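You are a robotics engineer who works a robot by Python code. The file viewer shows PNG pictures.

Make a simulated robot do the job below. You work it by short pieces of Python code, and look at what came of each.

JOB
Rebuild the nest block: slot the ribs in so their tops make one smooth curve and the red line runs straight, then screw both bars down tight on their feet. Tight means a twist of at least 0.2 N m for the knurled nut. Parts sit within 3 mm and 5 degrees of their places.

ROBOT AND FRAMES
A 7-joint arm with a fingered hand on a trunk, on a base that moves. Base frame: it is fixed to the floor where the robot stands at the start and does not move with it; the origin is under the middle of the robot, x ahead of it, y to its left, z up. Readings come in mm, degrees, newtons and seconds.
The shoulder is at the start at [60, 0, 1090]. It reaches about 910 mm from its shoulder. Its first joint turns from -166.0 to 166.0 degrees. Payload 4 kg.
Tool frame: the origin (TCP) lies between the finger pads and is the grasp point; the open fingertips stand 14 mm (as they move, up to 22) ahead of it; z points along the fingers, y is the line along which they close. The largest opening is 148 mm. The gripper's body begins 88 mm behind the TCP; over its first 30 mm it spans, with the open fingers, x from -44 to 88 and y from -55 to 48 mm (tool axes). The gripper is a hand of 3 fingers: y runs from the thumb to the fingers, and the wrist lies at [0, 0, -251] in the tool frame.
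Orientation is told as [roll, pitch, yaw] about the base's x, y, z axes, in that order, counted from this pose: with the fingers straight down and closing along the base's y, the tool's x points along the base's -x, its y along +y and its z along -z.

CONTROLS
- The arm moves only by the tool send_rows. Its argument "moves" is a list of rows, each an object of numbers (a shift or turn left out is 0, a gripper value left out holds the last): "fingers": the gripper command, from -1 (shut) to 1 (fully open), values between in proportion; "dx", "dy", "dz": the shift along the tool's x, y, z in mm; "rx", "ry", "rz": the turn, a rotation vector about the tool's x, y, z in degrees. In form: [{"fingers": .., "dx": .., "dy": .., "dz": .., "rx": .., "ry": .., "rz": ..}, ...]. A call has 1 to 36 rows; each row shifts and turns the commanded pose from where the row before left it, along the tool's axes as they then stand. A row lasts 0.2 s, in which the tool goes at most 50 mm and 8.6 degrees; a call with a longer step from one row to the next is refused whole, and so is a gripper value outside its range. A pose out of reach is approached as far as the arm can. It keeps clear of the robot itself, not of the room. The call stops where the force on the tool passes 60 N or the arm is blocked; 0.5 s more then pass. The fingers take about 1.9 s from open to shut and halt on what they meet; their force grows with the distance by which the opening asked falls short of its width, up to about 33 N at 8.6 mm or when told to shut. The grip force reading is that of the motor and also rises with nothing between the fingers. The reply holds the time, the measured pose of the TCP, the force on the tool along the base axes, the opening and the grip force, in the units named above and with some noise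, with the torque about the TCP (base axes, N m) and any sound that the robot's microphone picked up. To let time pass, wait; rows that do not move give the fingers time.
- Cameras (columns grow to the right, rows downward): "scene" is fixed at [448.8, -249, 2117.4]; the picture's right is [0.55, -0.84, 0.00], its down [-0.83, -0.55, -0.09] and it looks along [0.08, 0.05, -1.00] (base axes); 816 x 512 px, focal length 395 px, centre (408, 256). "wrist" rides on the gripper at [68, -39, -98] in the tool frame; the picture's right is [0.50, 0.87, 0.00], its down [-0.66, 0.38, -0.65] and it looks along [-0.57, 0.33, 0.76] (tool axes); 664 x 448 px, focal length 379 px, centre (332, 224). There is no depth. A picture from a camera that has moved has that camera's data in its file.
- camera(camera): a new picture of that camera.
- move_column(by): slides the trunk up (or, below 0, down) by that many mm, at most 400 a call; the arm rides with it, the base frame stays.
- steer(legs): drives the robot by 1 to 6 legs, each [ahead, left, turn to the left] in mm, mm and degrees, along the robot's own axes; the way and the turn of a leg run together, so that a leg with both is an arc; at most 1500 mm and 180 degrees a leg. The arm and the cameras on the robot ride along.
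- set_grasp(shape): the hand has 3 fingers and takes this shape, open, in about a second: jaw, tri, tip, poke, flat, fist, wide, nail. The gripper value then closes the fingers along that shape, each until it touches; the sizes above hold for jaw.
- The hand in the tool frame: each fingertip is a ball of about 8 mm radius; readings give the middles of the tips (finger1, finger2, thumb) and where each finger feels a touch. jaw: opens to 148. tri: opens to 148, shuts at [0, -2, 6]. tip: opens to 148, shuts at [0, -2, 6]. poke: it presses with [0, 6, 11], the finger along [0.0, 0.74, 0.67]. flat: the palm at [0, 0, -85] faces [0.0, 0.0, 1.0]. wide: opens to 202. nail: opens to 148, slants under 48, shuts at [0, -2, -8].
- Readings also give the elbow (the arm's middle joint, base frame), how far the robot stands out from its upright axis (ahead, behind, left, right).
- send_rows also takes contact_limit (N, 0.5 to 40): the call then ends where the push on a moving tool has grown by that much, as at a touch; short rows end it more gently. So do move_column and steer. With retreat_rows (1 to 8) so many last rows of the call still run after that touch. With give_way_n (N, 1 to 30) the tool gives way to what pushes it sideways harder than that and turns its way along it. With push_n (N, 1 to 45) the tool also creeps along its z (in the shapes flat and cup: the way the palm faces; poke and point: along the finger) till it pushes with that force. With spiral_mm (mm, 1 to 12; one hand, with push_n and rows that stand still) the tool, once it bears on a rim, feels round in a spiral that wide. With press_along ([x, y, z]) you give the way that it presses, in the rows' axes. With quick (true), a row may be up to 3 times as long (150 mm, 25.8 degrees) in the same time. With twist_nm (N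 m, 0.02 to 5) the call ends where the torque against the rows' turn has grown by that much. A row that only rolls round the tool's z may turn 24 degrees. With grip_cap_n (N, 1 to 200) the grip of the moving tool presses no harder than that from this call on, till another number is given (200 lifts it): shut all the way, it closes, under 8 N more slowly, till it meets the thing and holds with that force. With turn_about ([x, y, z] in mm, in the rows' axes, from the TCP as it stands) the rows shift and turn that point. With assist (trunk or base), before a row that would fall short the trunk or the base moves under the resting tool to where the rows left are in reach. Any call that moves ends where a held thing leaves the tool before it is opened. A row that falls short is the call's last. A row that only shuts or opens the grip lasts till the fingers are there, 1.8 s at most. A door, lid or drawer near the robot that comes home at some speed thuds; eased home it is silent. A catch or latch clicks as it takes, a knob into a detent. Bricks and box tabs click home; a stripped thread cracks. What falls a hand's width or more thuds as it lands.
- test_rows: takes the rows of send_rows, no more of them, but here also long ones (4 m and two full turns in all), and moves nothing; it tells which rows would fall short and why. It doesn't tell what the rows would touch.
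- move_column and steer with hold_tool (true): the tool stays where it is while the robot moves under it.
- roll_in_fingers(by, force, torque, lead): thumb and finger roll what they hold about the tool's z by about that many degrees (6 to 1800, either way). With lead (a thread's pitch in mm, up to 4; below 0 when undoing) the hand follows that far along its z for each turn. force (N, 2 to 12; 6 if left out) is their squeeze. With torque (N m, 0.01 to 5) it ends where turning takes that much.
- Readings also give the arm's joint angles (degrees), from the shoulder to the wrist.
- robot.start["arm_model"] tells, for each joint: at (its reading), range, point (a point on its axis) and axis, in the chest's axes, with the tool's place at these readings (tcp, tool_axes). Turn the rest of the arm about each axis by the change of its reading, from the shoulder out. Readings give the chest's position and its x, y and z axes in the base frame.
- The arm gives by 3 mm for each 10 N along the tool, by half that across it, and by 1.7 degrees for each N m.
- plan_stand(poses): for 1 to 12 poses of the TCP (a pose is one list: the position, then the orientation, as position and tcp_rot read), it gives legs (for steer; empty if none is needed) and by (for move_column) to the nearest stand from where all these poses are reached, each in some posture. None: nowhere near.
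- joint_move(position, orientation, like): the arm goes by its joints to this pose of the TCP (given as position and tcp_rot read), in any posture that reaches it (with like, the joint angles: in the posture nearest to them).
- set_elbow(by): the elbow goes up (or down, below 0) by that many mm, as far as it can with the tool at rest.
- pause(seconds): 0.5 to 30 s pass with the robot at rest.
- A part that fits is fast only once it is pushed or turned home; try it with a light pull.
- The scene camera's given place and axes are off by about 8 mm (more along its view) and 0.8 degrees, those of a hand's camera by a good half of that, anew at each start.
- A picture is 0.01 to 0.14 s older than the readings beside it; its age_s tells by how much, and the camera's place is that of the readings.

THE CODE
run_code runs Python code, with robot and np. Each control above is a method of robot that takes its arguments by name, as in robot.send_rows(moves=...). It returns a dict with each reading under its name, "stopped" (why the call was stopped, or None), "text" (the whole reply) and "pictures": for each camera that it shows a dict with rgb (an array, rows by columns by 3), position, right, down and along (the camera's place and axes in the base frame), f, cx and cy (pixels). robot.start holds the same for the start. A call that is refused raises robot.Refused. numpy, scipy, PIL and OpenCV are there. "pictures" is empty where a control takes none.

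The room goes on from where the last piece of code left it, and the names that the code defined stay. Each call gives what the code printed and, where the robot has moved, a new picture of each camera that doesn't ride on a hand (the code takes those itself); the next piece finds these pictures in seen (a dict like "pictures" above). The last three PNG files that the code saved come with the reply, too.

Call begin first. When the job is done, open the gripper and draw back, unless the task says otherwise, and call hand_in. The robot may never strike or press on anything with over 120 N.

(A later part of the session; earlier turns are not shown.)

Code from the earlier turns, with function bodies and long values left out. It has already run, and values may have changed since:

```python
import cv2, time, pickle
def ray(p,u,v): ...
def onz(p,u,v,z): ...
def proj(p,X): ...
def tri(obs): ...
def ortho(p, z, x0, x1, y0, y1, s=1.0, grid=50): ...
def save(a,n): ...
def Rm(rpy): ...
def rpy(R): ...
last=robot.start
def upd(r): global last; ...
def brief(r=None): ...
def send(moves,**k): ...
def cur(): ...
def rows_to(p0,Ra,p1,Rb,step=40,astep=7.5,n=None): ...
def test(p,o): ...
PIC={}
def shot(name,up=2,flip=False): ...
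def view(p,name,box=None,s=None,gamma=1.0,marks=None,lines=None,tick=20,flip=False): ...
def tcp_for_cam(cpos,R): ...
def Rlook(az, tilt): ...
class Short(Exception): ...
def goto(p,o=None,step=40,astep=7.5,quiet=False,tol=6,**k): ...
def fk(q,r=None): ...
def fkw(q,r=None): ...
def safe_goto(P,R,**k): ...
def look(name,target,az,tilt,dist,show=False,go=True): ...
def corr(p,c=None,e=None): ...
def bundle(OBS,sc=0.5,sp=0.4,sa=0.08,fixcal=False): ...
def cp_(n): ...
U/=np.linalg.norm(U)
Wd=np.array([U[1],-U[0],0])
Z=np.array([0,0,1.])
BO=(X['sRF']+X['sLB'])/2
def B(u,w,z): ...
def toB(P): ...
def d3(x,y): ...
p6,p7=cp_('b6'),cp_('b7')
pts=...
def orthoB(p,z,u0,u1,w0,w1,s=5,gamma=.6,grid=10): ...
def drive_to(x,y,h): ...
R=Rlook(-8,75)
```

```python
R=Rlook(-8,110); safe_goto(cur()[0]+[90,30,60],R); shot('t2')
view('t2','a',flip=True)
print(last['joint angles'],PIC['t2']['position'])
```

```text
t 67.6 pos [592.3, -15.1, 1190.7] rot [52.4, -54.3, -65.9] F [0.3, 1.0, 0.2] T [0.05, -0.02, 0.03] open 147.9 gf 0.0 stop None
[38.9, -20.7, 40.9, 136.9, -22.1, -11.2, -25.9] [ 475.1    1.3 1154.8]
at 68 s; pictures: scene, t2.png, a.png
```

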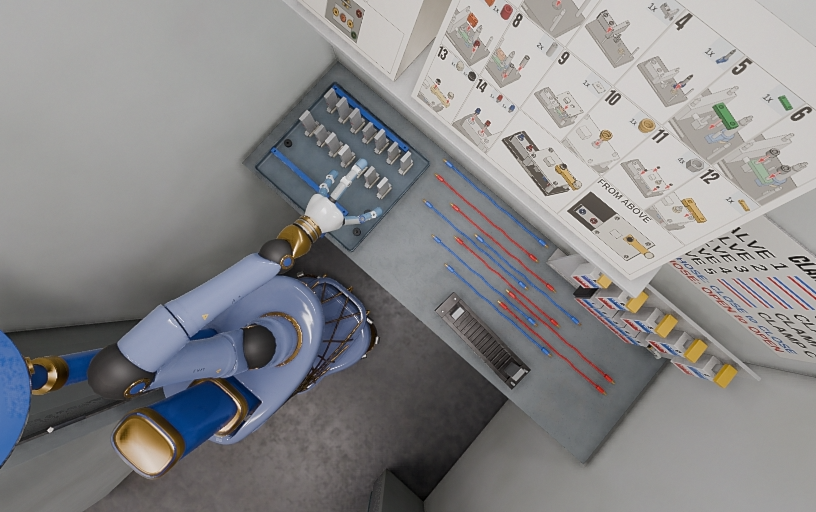

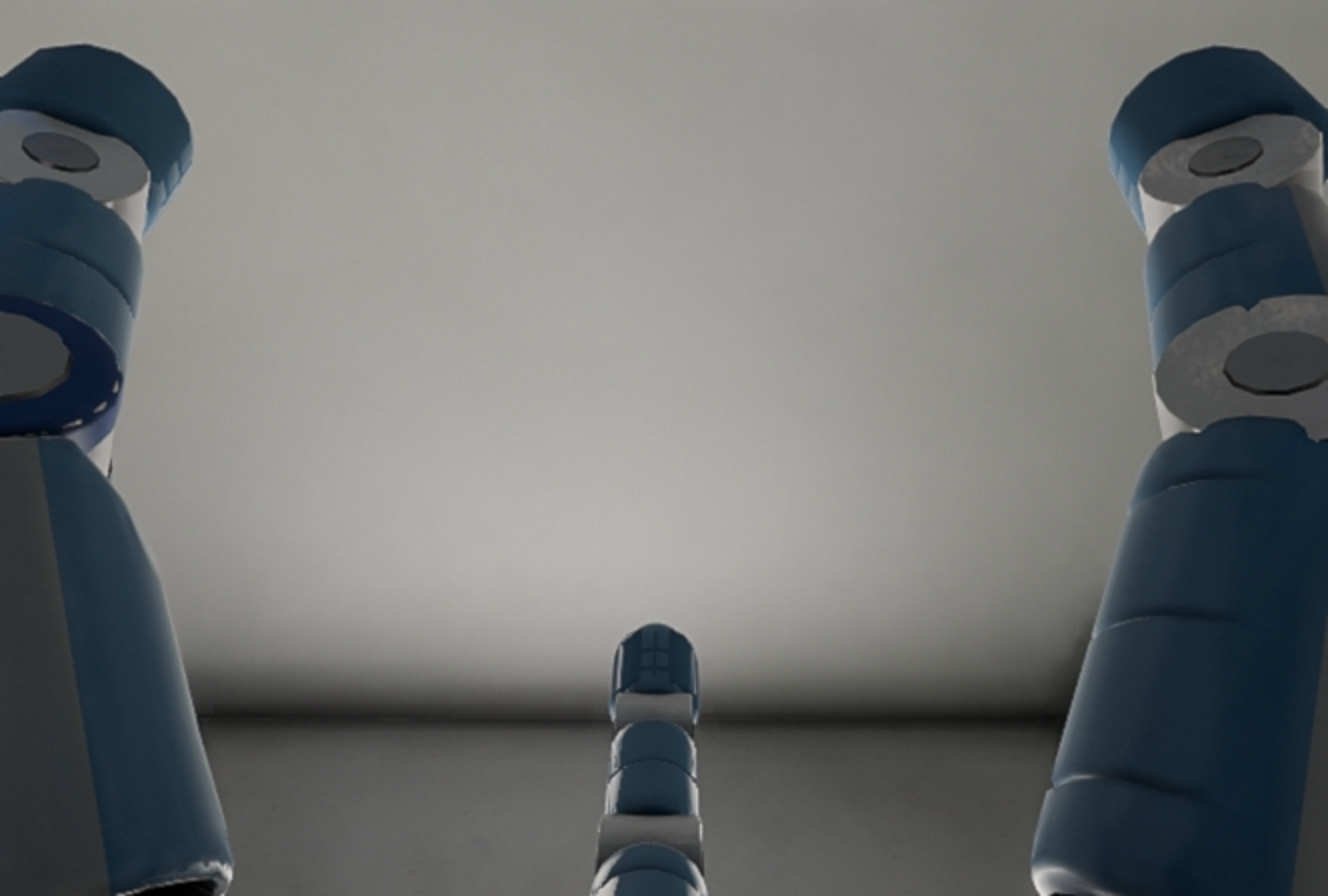

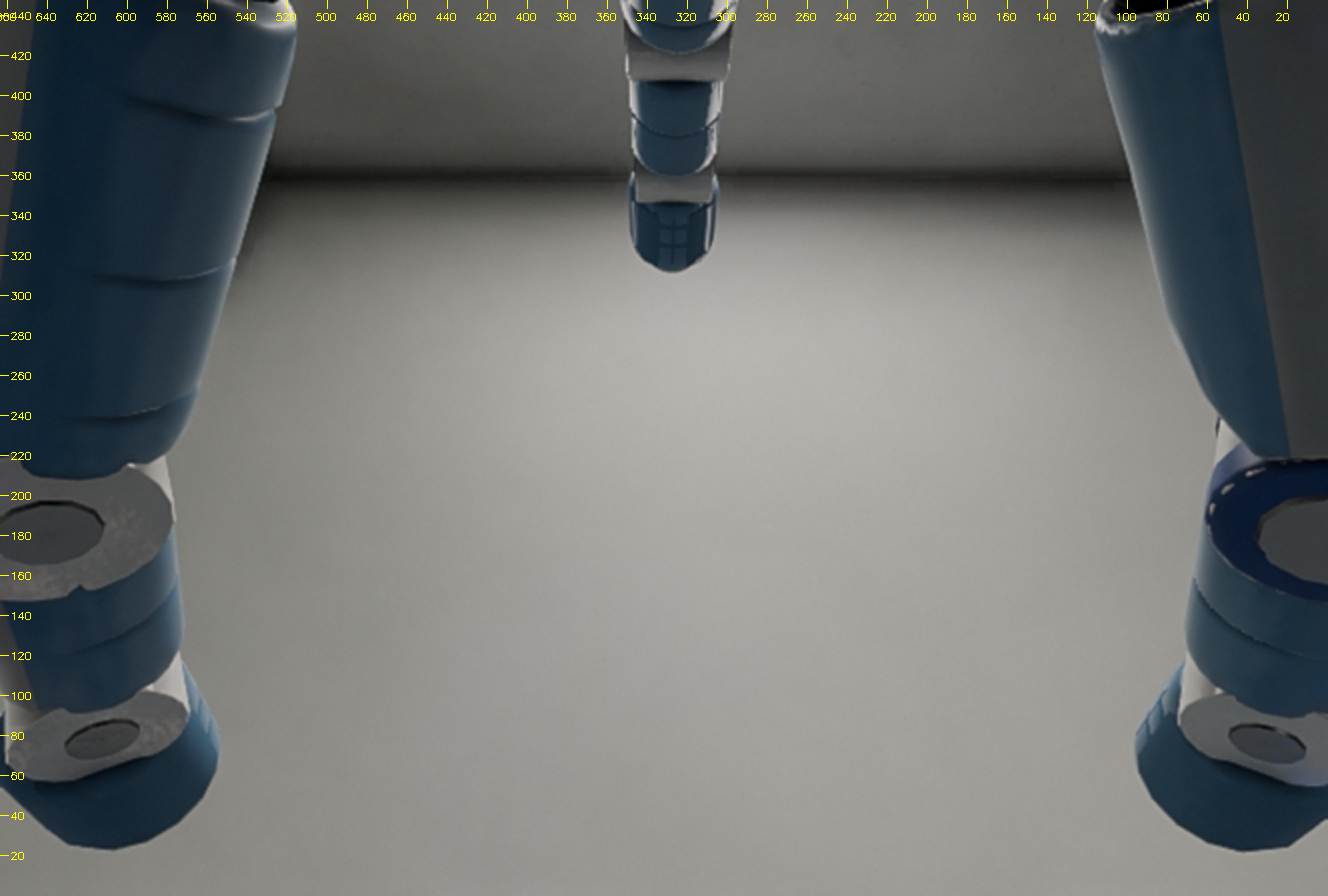

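```python
ta=np.radians(-7.8); TA_=np.array([np.cos(ta),np.sin(ta),0]); TB_=np.array([-np.sin(ta),np.cos(ta),0])
def T(a,b,z): return TA_*a+TB_*b+Z*z
def toT(P): P=np.array(P); return np.array([P@TA_,P@TB_,P[2]])
print(toT([59,10,0]))
safe_goto(T(500,100,1130),Rlook(-8,50))
look('t3',T(690,130,880),-8,50,290)
look('t4',T(690,240,880),-8,50,290)
look('t5',T(690,340,880),0,50,290)
for n in ['t3','t4','t5']: view(n,'v'+n,flip=True)
print(last['joint angles'])
```

```text
[57.1  17.91  0.  ]
t 69.7 pos [507.9, 32.8, 1131.3] rot [5.0, -7.9, -38.7] F [-0.2, -0.5, -0.3] T [-0.02, 0.01, 0.0] open 147.9 gf 0.0 stop None
t3 tcp [573.3   52.85 982.19] low tip 961.8168936373754
t4 tcp [588.23 161.84 982.19] low tip 961.8168936373754
t5 tcp [600.58 242.93 982.19] low tip 961.8168936373754
[-28.5, 31.5, 10.7, 89.3, -13.2, 52.2, -22.7]
at 76 s; pictures: scene, vt3.png, vt4.png, vt5.png
```

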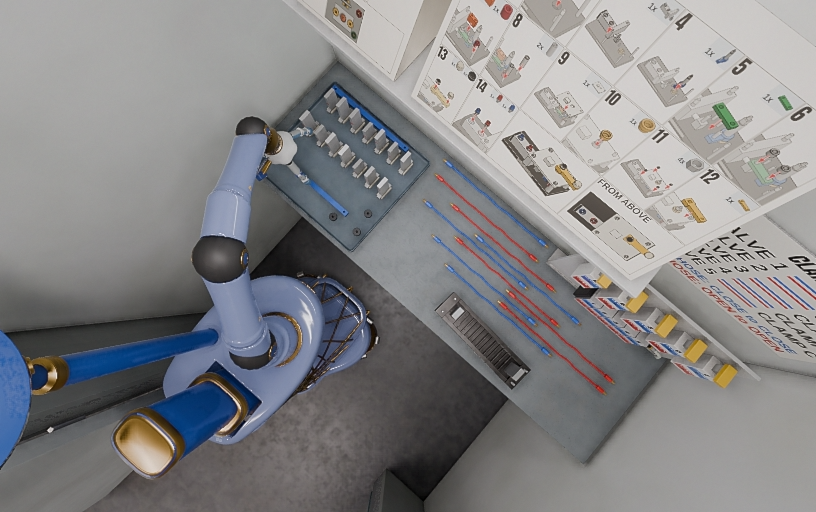

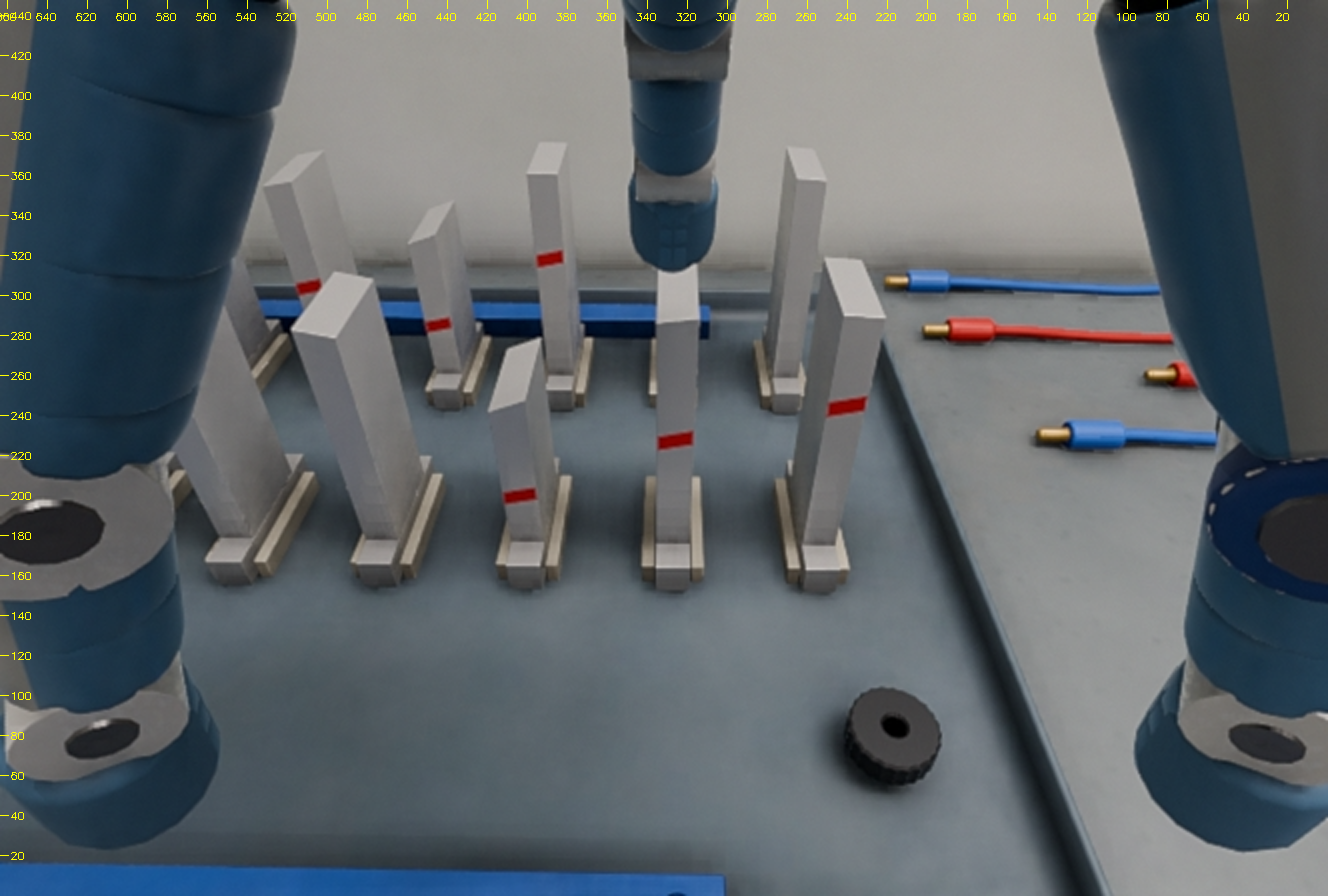

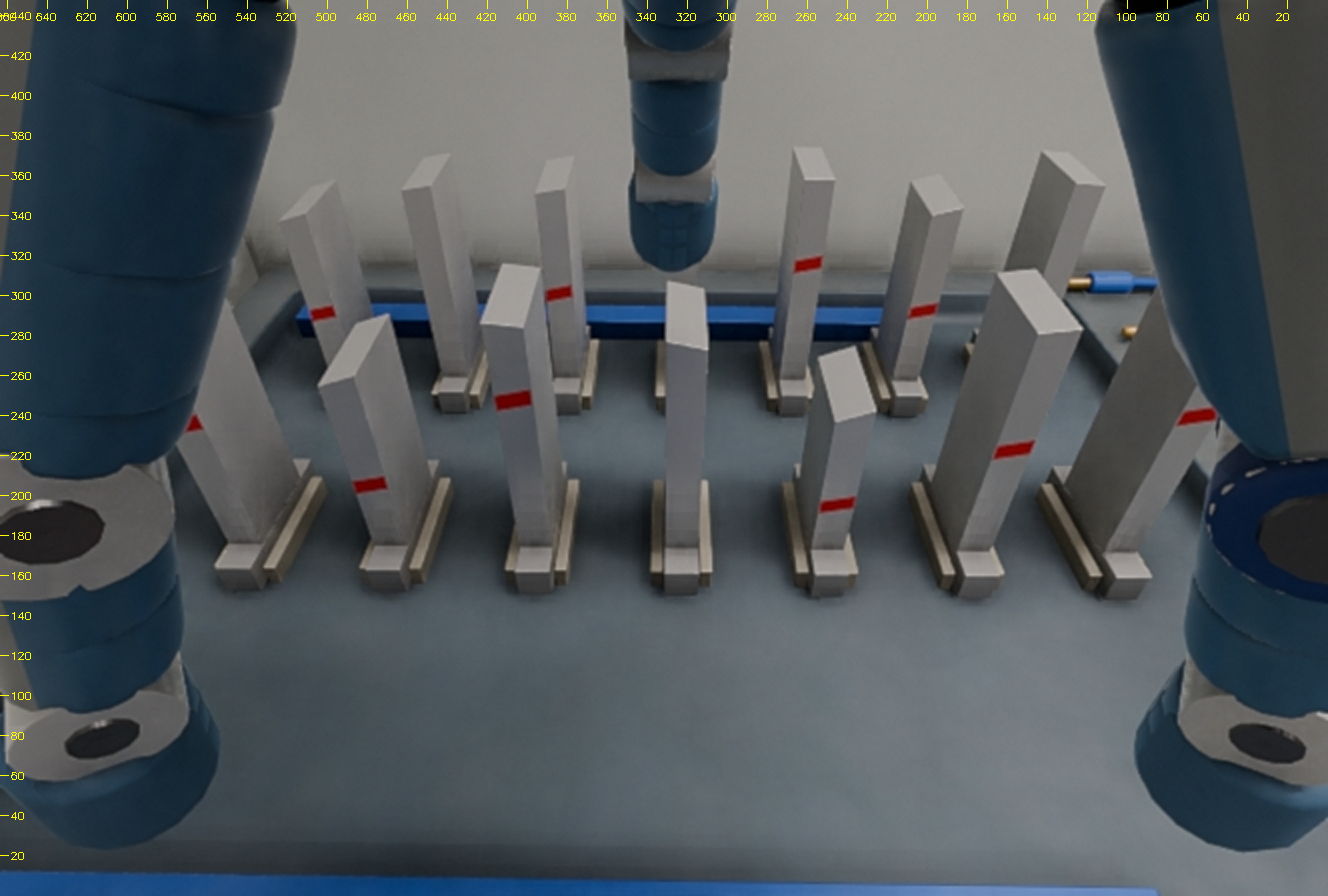

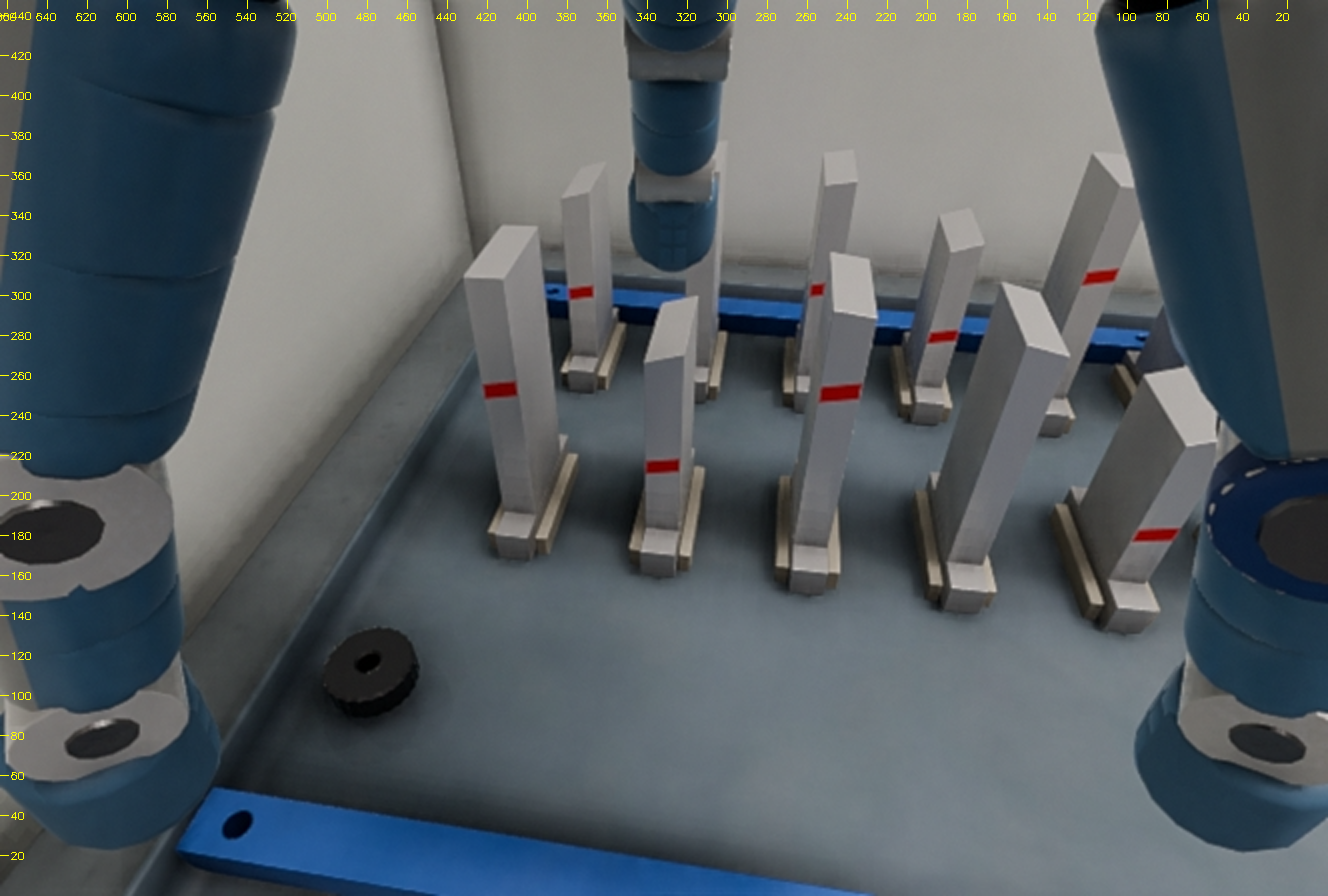

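```python
safe_goto(cur()[0]+[-20,0,90],Rlook(0,40))
look('t6',T(690,290,880),-8,25,310)
look('t7',T(690,170,880),-8,25,310)
look('t8',T(690,200,880),25,35,320)
for n in ['t6','t7','t8']: view(n,'v'+n,flip=True)
print(last['joint angles'])
```

```text
t 77.3 pos [579.4, 242.8, 1070.4] rot [-0.5, 0.9, -30.0] F [0.6, -0.3, -0.3] T [0.02, 0.03, 0.0] open 147.9 gf 0.1 stop None
t6 tcp [ 641.39  204.85 1045.34] low tip 1009.5419224387638
t7 tcp [ 625.11   85.96 1045.34] low tip 1009.5419224387638
t8 tcp [ 606.17   55.42 1036.72] low tip 1014.5045066416826
[-3.3, 30.5, 17.0, 80.2, -10.2, 76.0, -70.6]
at 84 s; pictures: scene, vt6.png, vt7.png, vt8.png
```

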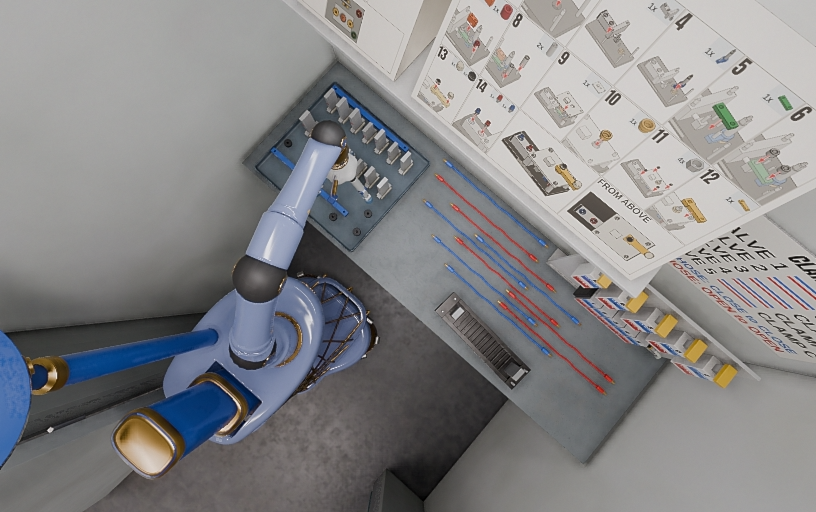

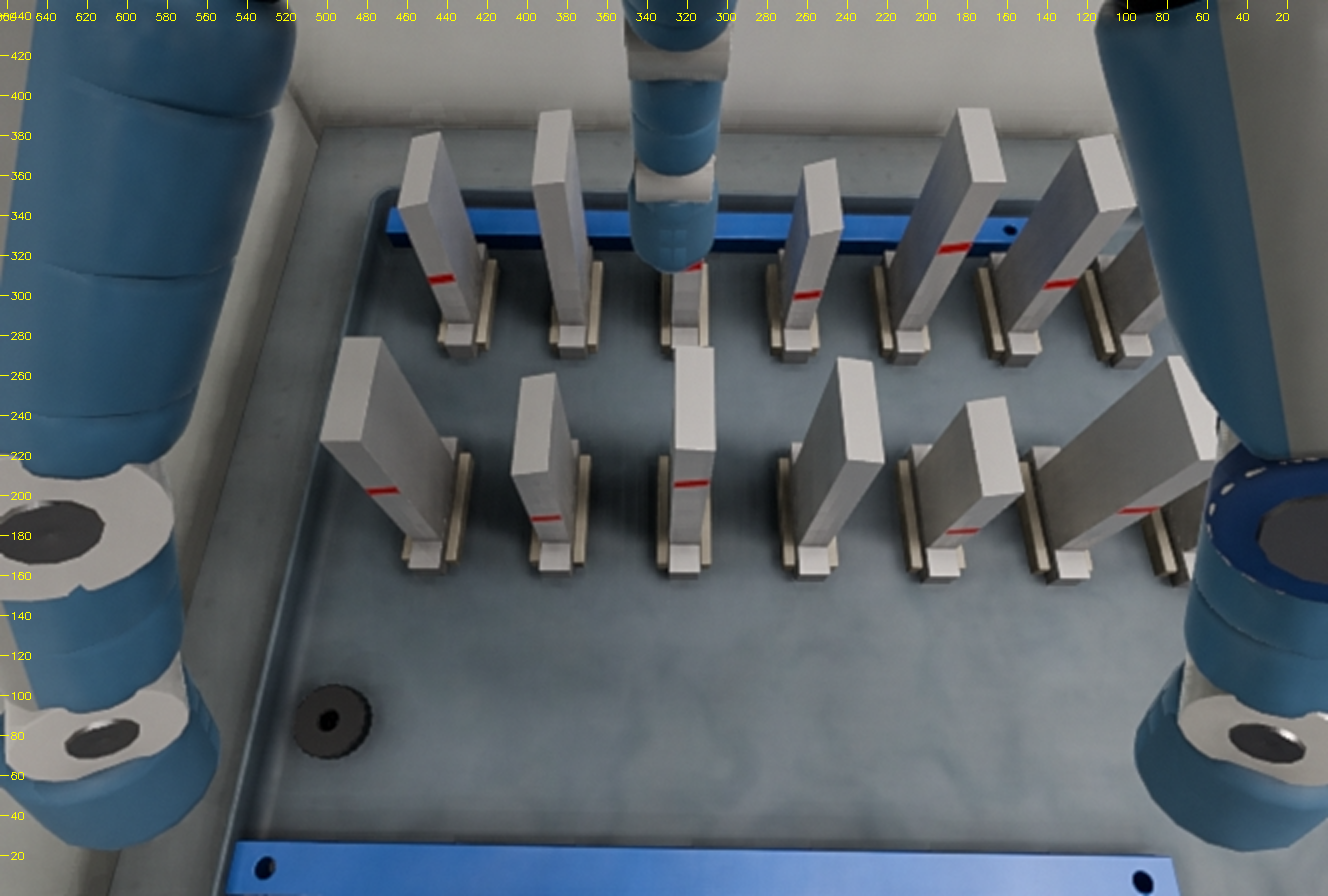

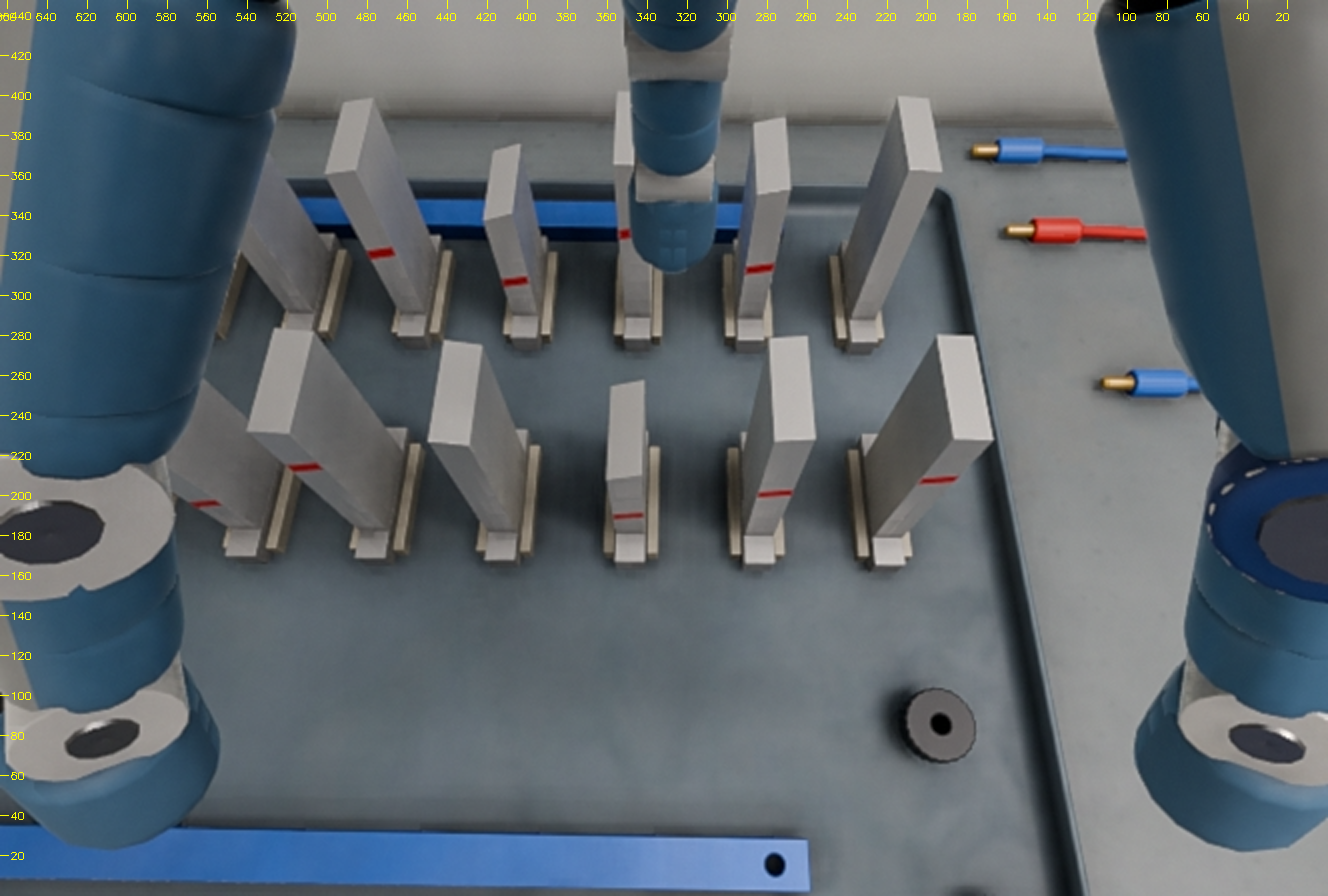

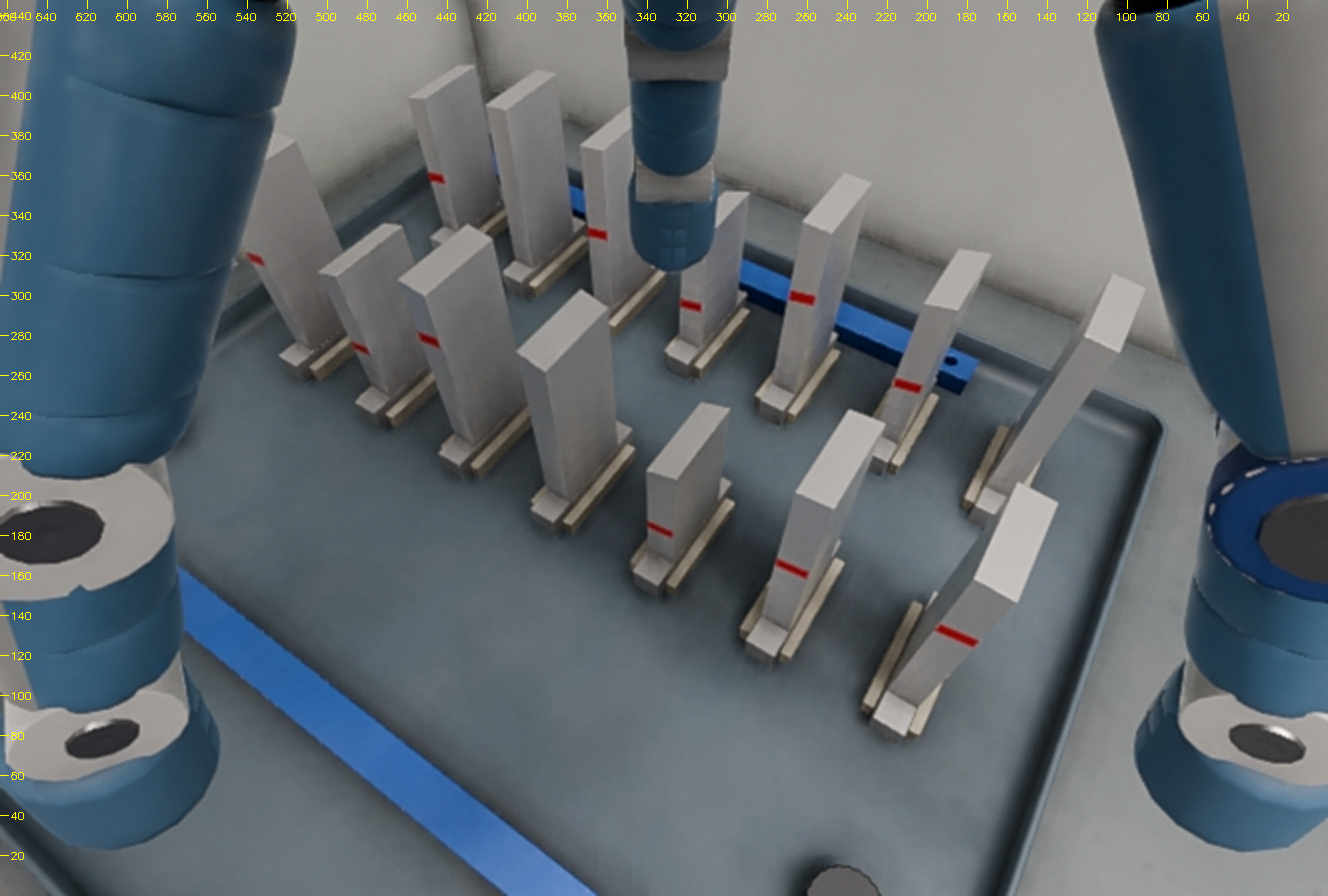

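```python
RB={
't3':{'F0':[(841,317),(886,317),(823,258),(862,259),(846,406),(804,570),(840,570)],
'F1':[(657,323),(699,319),None,None,(675,440),(656,568),(690,568)],
'F2':[(488,411),(527,402),(505,349),(541,337),(520,496),(508,566),(544,566)],
'F3':[(292,331),(335,338),(335,272),(373,279),None,(357,565),(394,565)],
'K0':[(794,180),(826,181),(785,147),(813,148),None,(773,394),(802,394)],
'K2':[(527,174),(560,173),(538,143),(567,142),(550,259),None,None],
'K3':[(408,243),(437,237),(430,208),(455,201),(438,325),None,None],
'K4':[(264,185),(294,182),(301,155),(324,151),(309,287),None,None]},
't4':{'F1':[(1038,334),(1083,329),(998,272),(1036,269),(1014,450),(966,575),(1004,575)],
'F2':[(837,422),(877,412),(818,357),(854,346),(837,505),(811,575),(847,575)],
'F3':[(666,341),(708,349),(667,281),(704,287),None,(665,573),(700,573)],
'F4':[(480,323),(523,326),(502,264),(540,267),(513,400),(514,571),(551,571)],
'F5':[(317,387),(357,378),(355,321),(389,314),(370,485),(365,570),(401,570)],
'K0':[(1074,184),(1106,185),(1041,151),(1067,152),None,None,None],
'K1':[(932,213),(963,208),(909,180),(937,175),(923,311),None,None],
'K2':[(802,180),(834,179),(792,147),(821,147),(808,264),None,None],
'K4':[(535,193),(567,190),(545,160),(573,156),(559,293),None,None],
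'K5':[(401,190),(433,186),(422,157),(450,154),None,None,None],
'K6':[(280,221),(309,216),(310,186),(336,180),(323,313),None,None]},
't5':{'F2':[(1186,446),None,(1144,374),(1182,366),(1155,536),(1120,612),(1160,612)],
'F3':[(1025,346),(1070,356),(1001,282),(1039,290),None,(946,592),(985,594)],
'F4':[(834,313),(877,319),(831,252),(869,258),(840,393),(791,572),(828,573)],
'F5':[(644,365),(684,357),(662,303),(697,296),(662,466),(641,556),(676,556)],
'F6':[(464,279),(505,279),(504,226),(538,227),(500,390),(497,539),(531,540)],
'K3':[(953,249),(985,244),(941,213),(970,208),(943,337),None,None],
'K4':[(826,185),(857,182),(824,153),(853,150),None,None,None],
'K6':[(561,198),(589,194),(580,167),(606,162),(581,292),None,None]},
't6':{'F2':[(982,498),(1022,492),(967,402),(1004,397),(963,531),(926,577),(960,577)],
'F3':[(845,459),(884,462),(837,358),(872,361),None,(798,575),(829,575)],
'F4':[(674,447),(715,450),None,(713,348),(692,484),(669,573),(700,573)],
'F5':[(511,476),(548,473),(522,377),(555,373),(546,518),(539,571),(570,571)],
'F6':[(320,440),(360,441),(343,337),(381,337),(383,491),(409,569),(440,569)],
'K1':[(1101,212),(1137,207),(1078,140),(1111,135),(1060,284),None,None],
'K2':[(972,183),(1005,182),(957,108),(989,108),(955,248),None,None],
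'K3':[(812,235),(843,230),(803,165),(835,158),(807,295),None,None],
'K5':[(532,184),(565,182),(538,112),(570,110),None,None,None],
'K6':[(398,207),(428,204),(412,136),(441,131),(441,279),None,None]},
't7':{'F0':[(952,439),(993,440),(936,335),(973,336),(938,480),(874,565),(906,565)],
'F1':[(775,441),(815,440),(770,338),(807,336),(775,493),(743,564),(775,564)],
'F2':[(606,480),(643,475),(611,386),(644,380),(628,516),(615,562),(645,562)],
'F3':[(428,441),(469,446),(444,340),(481,344),None,(485,560),(516,560)],
'F4':[(247,431),(290,434),(275,328),(313,331),(305,467),(355,558),(386,558)],
'K0':[(908,170),(942,172),(897,96),(928,98),None,(848,342),(876,342)],
'K1':[(756,194),(790,190),(754,122),(785,117),(760,269),None,None],
'K3':[(483,222),(514,216),(493,150),(521,144),(515,282),None,None],
'K4':[(326,174),(358,171),(343,101),(373,98),(381,253),None,None]},
't8':{'F0':[(974,583),(1015,602),(1018,483),(1057,504),(958,636),None,None],
'F1':[(795,490),(832,502),(849,409),(885,421),(792,569),None,None],
'F2':[(647,470),(677,479),(701,403),(729,408),(660,529),None,None],
'F3':[(516,351),(545,373),(581,290),(609,308),None,None,None],
'F4':[(399,279),(423,294),(468,225),(492,239),(429,341),None,None],
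'F5':[(319,272),(337,275),(384,223),(402,226),(361,349),None,None],
'K0':[(1085,335),(1118,351),(1115,275),(1145,289),None,None,None],
'K1':[(924,305),(957,309),(959,250),(991,254),(908,385),None,None],
'K2':[(802,222),(829,232),(846,173),(871,183),(802,298),None,None],
'K5':[(486,108),(502,111),(537,70),(555,73),None,None,None],
'K6':[(408,99),(423,99),(459,65),(473,66),(436,178),None,None]}}
O2={}
for im,d in RB.items():
    for n,l in d.items():
        for k,q in zip(['fl','fr','bl','br','red','footl','footr'],l):
            if q: O2.setdefault(n+k,{})[im]=(1328-q[0],896-q[1])
O2={k:v for k,v in O2.items() if len(v)>=2}
c2,X2=bundle(O2)
RN=['F%d'%i for i in range(7)]+['K%d'%i for i in range(7)]
for n in RN:
    g=lambda k: toT(X2[n+k]) if n+k in X2 else np.full(3,np.nan)
    cs=np.array([g(k) for k in ['fl','fr','bl','br']])
    print(n,'ctr',np.nanmean(cs,0),'thick %.1f %.1f'%(cs[0,1]-cs[1,1],cs[2,1]-cs[3,1]),'wid %.1f'%(cs[2,0]-cs[0,0]),'zl %.1f zr %.1f'%(np.nanmean(cs[[0,2],2]),np.nanmean(cs[[1,3],2])),'red',g('red'),'foot',g('footl'),g('footr'))
```

```text
rms px 0.43083940343695903 cal [ 2.21  3.16 -0.22 -0.07 -0.09 -0.25] sd [1.02 1.12 1.24 0.18 0.12 0.12]
{'t3': [-0.05, -0.13, -0.09, 0.1, 0.03, -0.04], 't4': [-0.4, -0.23, 0.34, -0.05, -0.02, -0.11], 't5': [0.41, 0.03, -0.25, 0.06, 0.02, 0.01], 't6': [0.33, -0.06, -0.33, -0.04, 0.01, 0.09], 't7': [-0.16, 0.45, 0.25, 0.0, -0.01, -0.01], 't8': [-0.11, -0.01, 0.08, -0.01, -0.04, 0.1]}
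F0 ctr [672.24  77.95 962.  ] thick 11.4 11.6 wid 36.0 zl 961.8 zr 962.2 red [654.56  77.92 930.72] foot [643.57  84.71 868.04] [643.54  72.1  868.19]
F1 ctr [672.8  129.97 960.38] thick 11.6 11.5 wid 35.5 zl 959.6 zr 961.2 red [655.   130.12 916.66] foot [643.52 136.52 869.23] [642.74 124.33 870.41]
F2 ctr [673.79 182.03 929.27] thick 12.2 11.6 wid 35.8 zl 927.5 zr 931.1 red [655.57 182.28 891.68] foot [644.78 188.3  867.61] [644.57 175.93 868.53]
F3 ctr [674.22 234.13 954.51] thick 12.1 11.8 wid 35.6 zl 955.6 zr 953.5 red [nan nan nan] foot [645.71 240.81 866.96] [646.01 228.29 866.93]
F4 ctr [674.73 286.04 960.83] thick 12.0 11.7 wid 35.8 zl 961.3 zr 960.4 red [656.48 286.18 934.87] foot [645.75 292.67 868.26] [645.82 280.14 868.81]
F5 ctr [675.18 338.01 941.11] thick 12.3 11.7 wid 35.9 zl 939.4 zr 942.8 red [657.32 338.46 899.07] foot [645.87 344.29 868.53] [645.94 331.92 869.23]
F6 ctr [675.53 389.61 963.16] thick 12.4 11.6 wid 35.4 zl 962.7 zr 963.6 red [657.24 389.96 924.84] foot [646.95 396.22 867.01] [646.49 383.41 868.89]
K0 ctr [777.99  76.76 961.48] thick 11.4 11.1 wid 35.9 zl 961.4 zr 961.5 red [nan nan nan] foot [749.5   83.96 867.03] [749.58  70.88 866.99]
K1 ctr [778.35 128.89 950.5 ] thick 11.7 11.7 wid 37.2 zl 949.3 zr 951.7 red [760.38 128.83 906.1 ] foot [nan nan nan] [nan nan nan]
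K2 ctr [778.78 181.12 962.9 ] thick 11.7 11.7 wid 36.7 zl 962.6 zr 963.2 red [760.52 181.02 927.76] foot [nan nan nan] [nan nan nan]
K3 ctr [779.14 232.65 935.78] thick 11.9 11.8 wid 37.2 zl 934.6 zr 937.0 red [760.99 233.37 895.73] foot [nan nan nan] [nan nan nan]
K4 ctr [780.49 284.86 957.52] thick 11.9 11.8 wid 37.3 zl 956.7 zr 958.3 red [761.84 285.52 913.49] foot [nan nan nan] [nan nan nan]
K5 ctr [780.02 337.09 958.71] thick 12.5 12.4 wid 36.6 zl 957.4 zr 960.0 red [nan nan nan] foot [nan nan nan] [nan nan nan]
K6 ctr [780.74 388.87 946.38] thick 12.1 12.3 wid 36.4 zl 944.8 zr 948.0 red [762.19 389.13 903.52] foot [nan nan nan] [nan nan nan]
at 84 s; pictures: none, as the robot has not moved
```

```python
safe_goto(T(600,150,1080),Rlook(0,35))
look('t9',T(660,130,890),65,30,300)
safe_goto(T(640,150,1080),Rlook(0,35))
look('t10',T(660,130,890),-75,30,300)
look('t11',T(660,100,890),-130,30,300)
for n in ['t9','t10','t11']: view(n,'v'+n,flip=True)
print(last['text'])
```

```text
t 85.2 pos [616.6, 66.6, 1080.0] rot [-2.9, 5.2, -29.9] F [-0.6, 0.1, -0.2] T [0.01, 0.02, -0.01] open 147.9 gf 0.1 stop None
t9 tcp [ 633.15  -43.76 1038.87] low tip 1009.7551943975462
t 90.7 pos [657.0, 64.3, 1080.3] rot [-3.1, 4.6, -29.9] F [0.6, 0.3, 0.0] T [0.0, 0.01, -0.04] open 147.9 gf 0.1 stop None
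t10 tcp [ 647.6   127.47 1038.87] low tip 1009.7551943975462
t11 tcp [ 726.02   79.73 1038.87] low tip 1009.7551943975462
t: 97.4
position: [725.6, 78.8, 1035.6]
tcp_rot: [-5.4, 9.3, -160.5]
force: [0.5, 0.1, 0.5]
mean force: [0.2, 0.27, -0.04]
torque: [0.0, 0.02, 0.01]
opening: 147.9
gripper_force: 0.1
shape: jaw
fingertips: [[70.6, 40.7, 5.4], [-69.7, 41.3, 6.9], [0.9, -82.1, 6.4]]
joint angles: [-16.7, 43.1, -10.4, 58.6, 15.9, 72.2, 68.0]
elbow: [372.8, 38.3, 1309.2]
trunk travel left (down, up): [-523.0, 67.0]
robot x, y, heading: [59.4, 9.3, -7.4]
stands out: [745.0, 310.0, 309.0, 273.0]
chest position: [59.1, 11.0, 1086.7]
chest axes: [[0.9915, -0.1302, -0.0001], [0.1302, 0.9915, -0.0001], [0.0001, 0.0001, 1.0]]
at 97 s; pictures: scene, vt9.png, vt10.png, vt11.png
```

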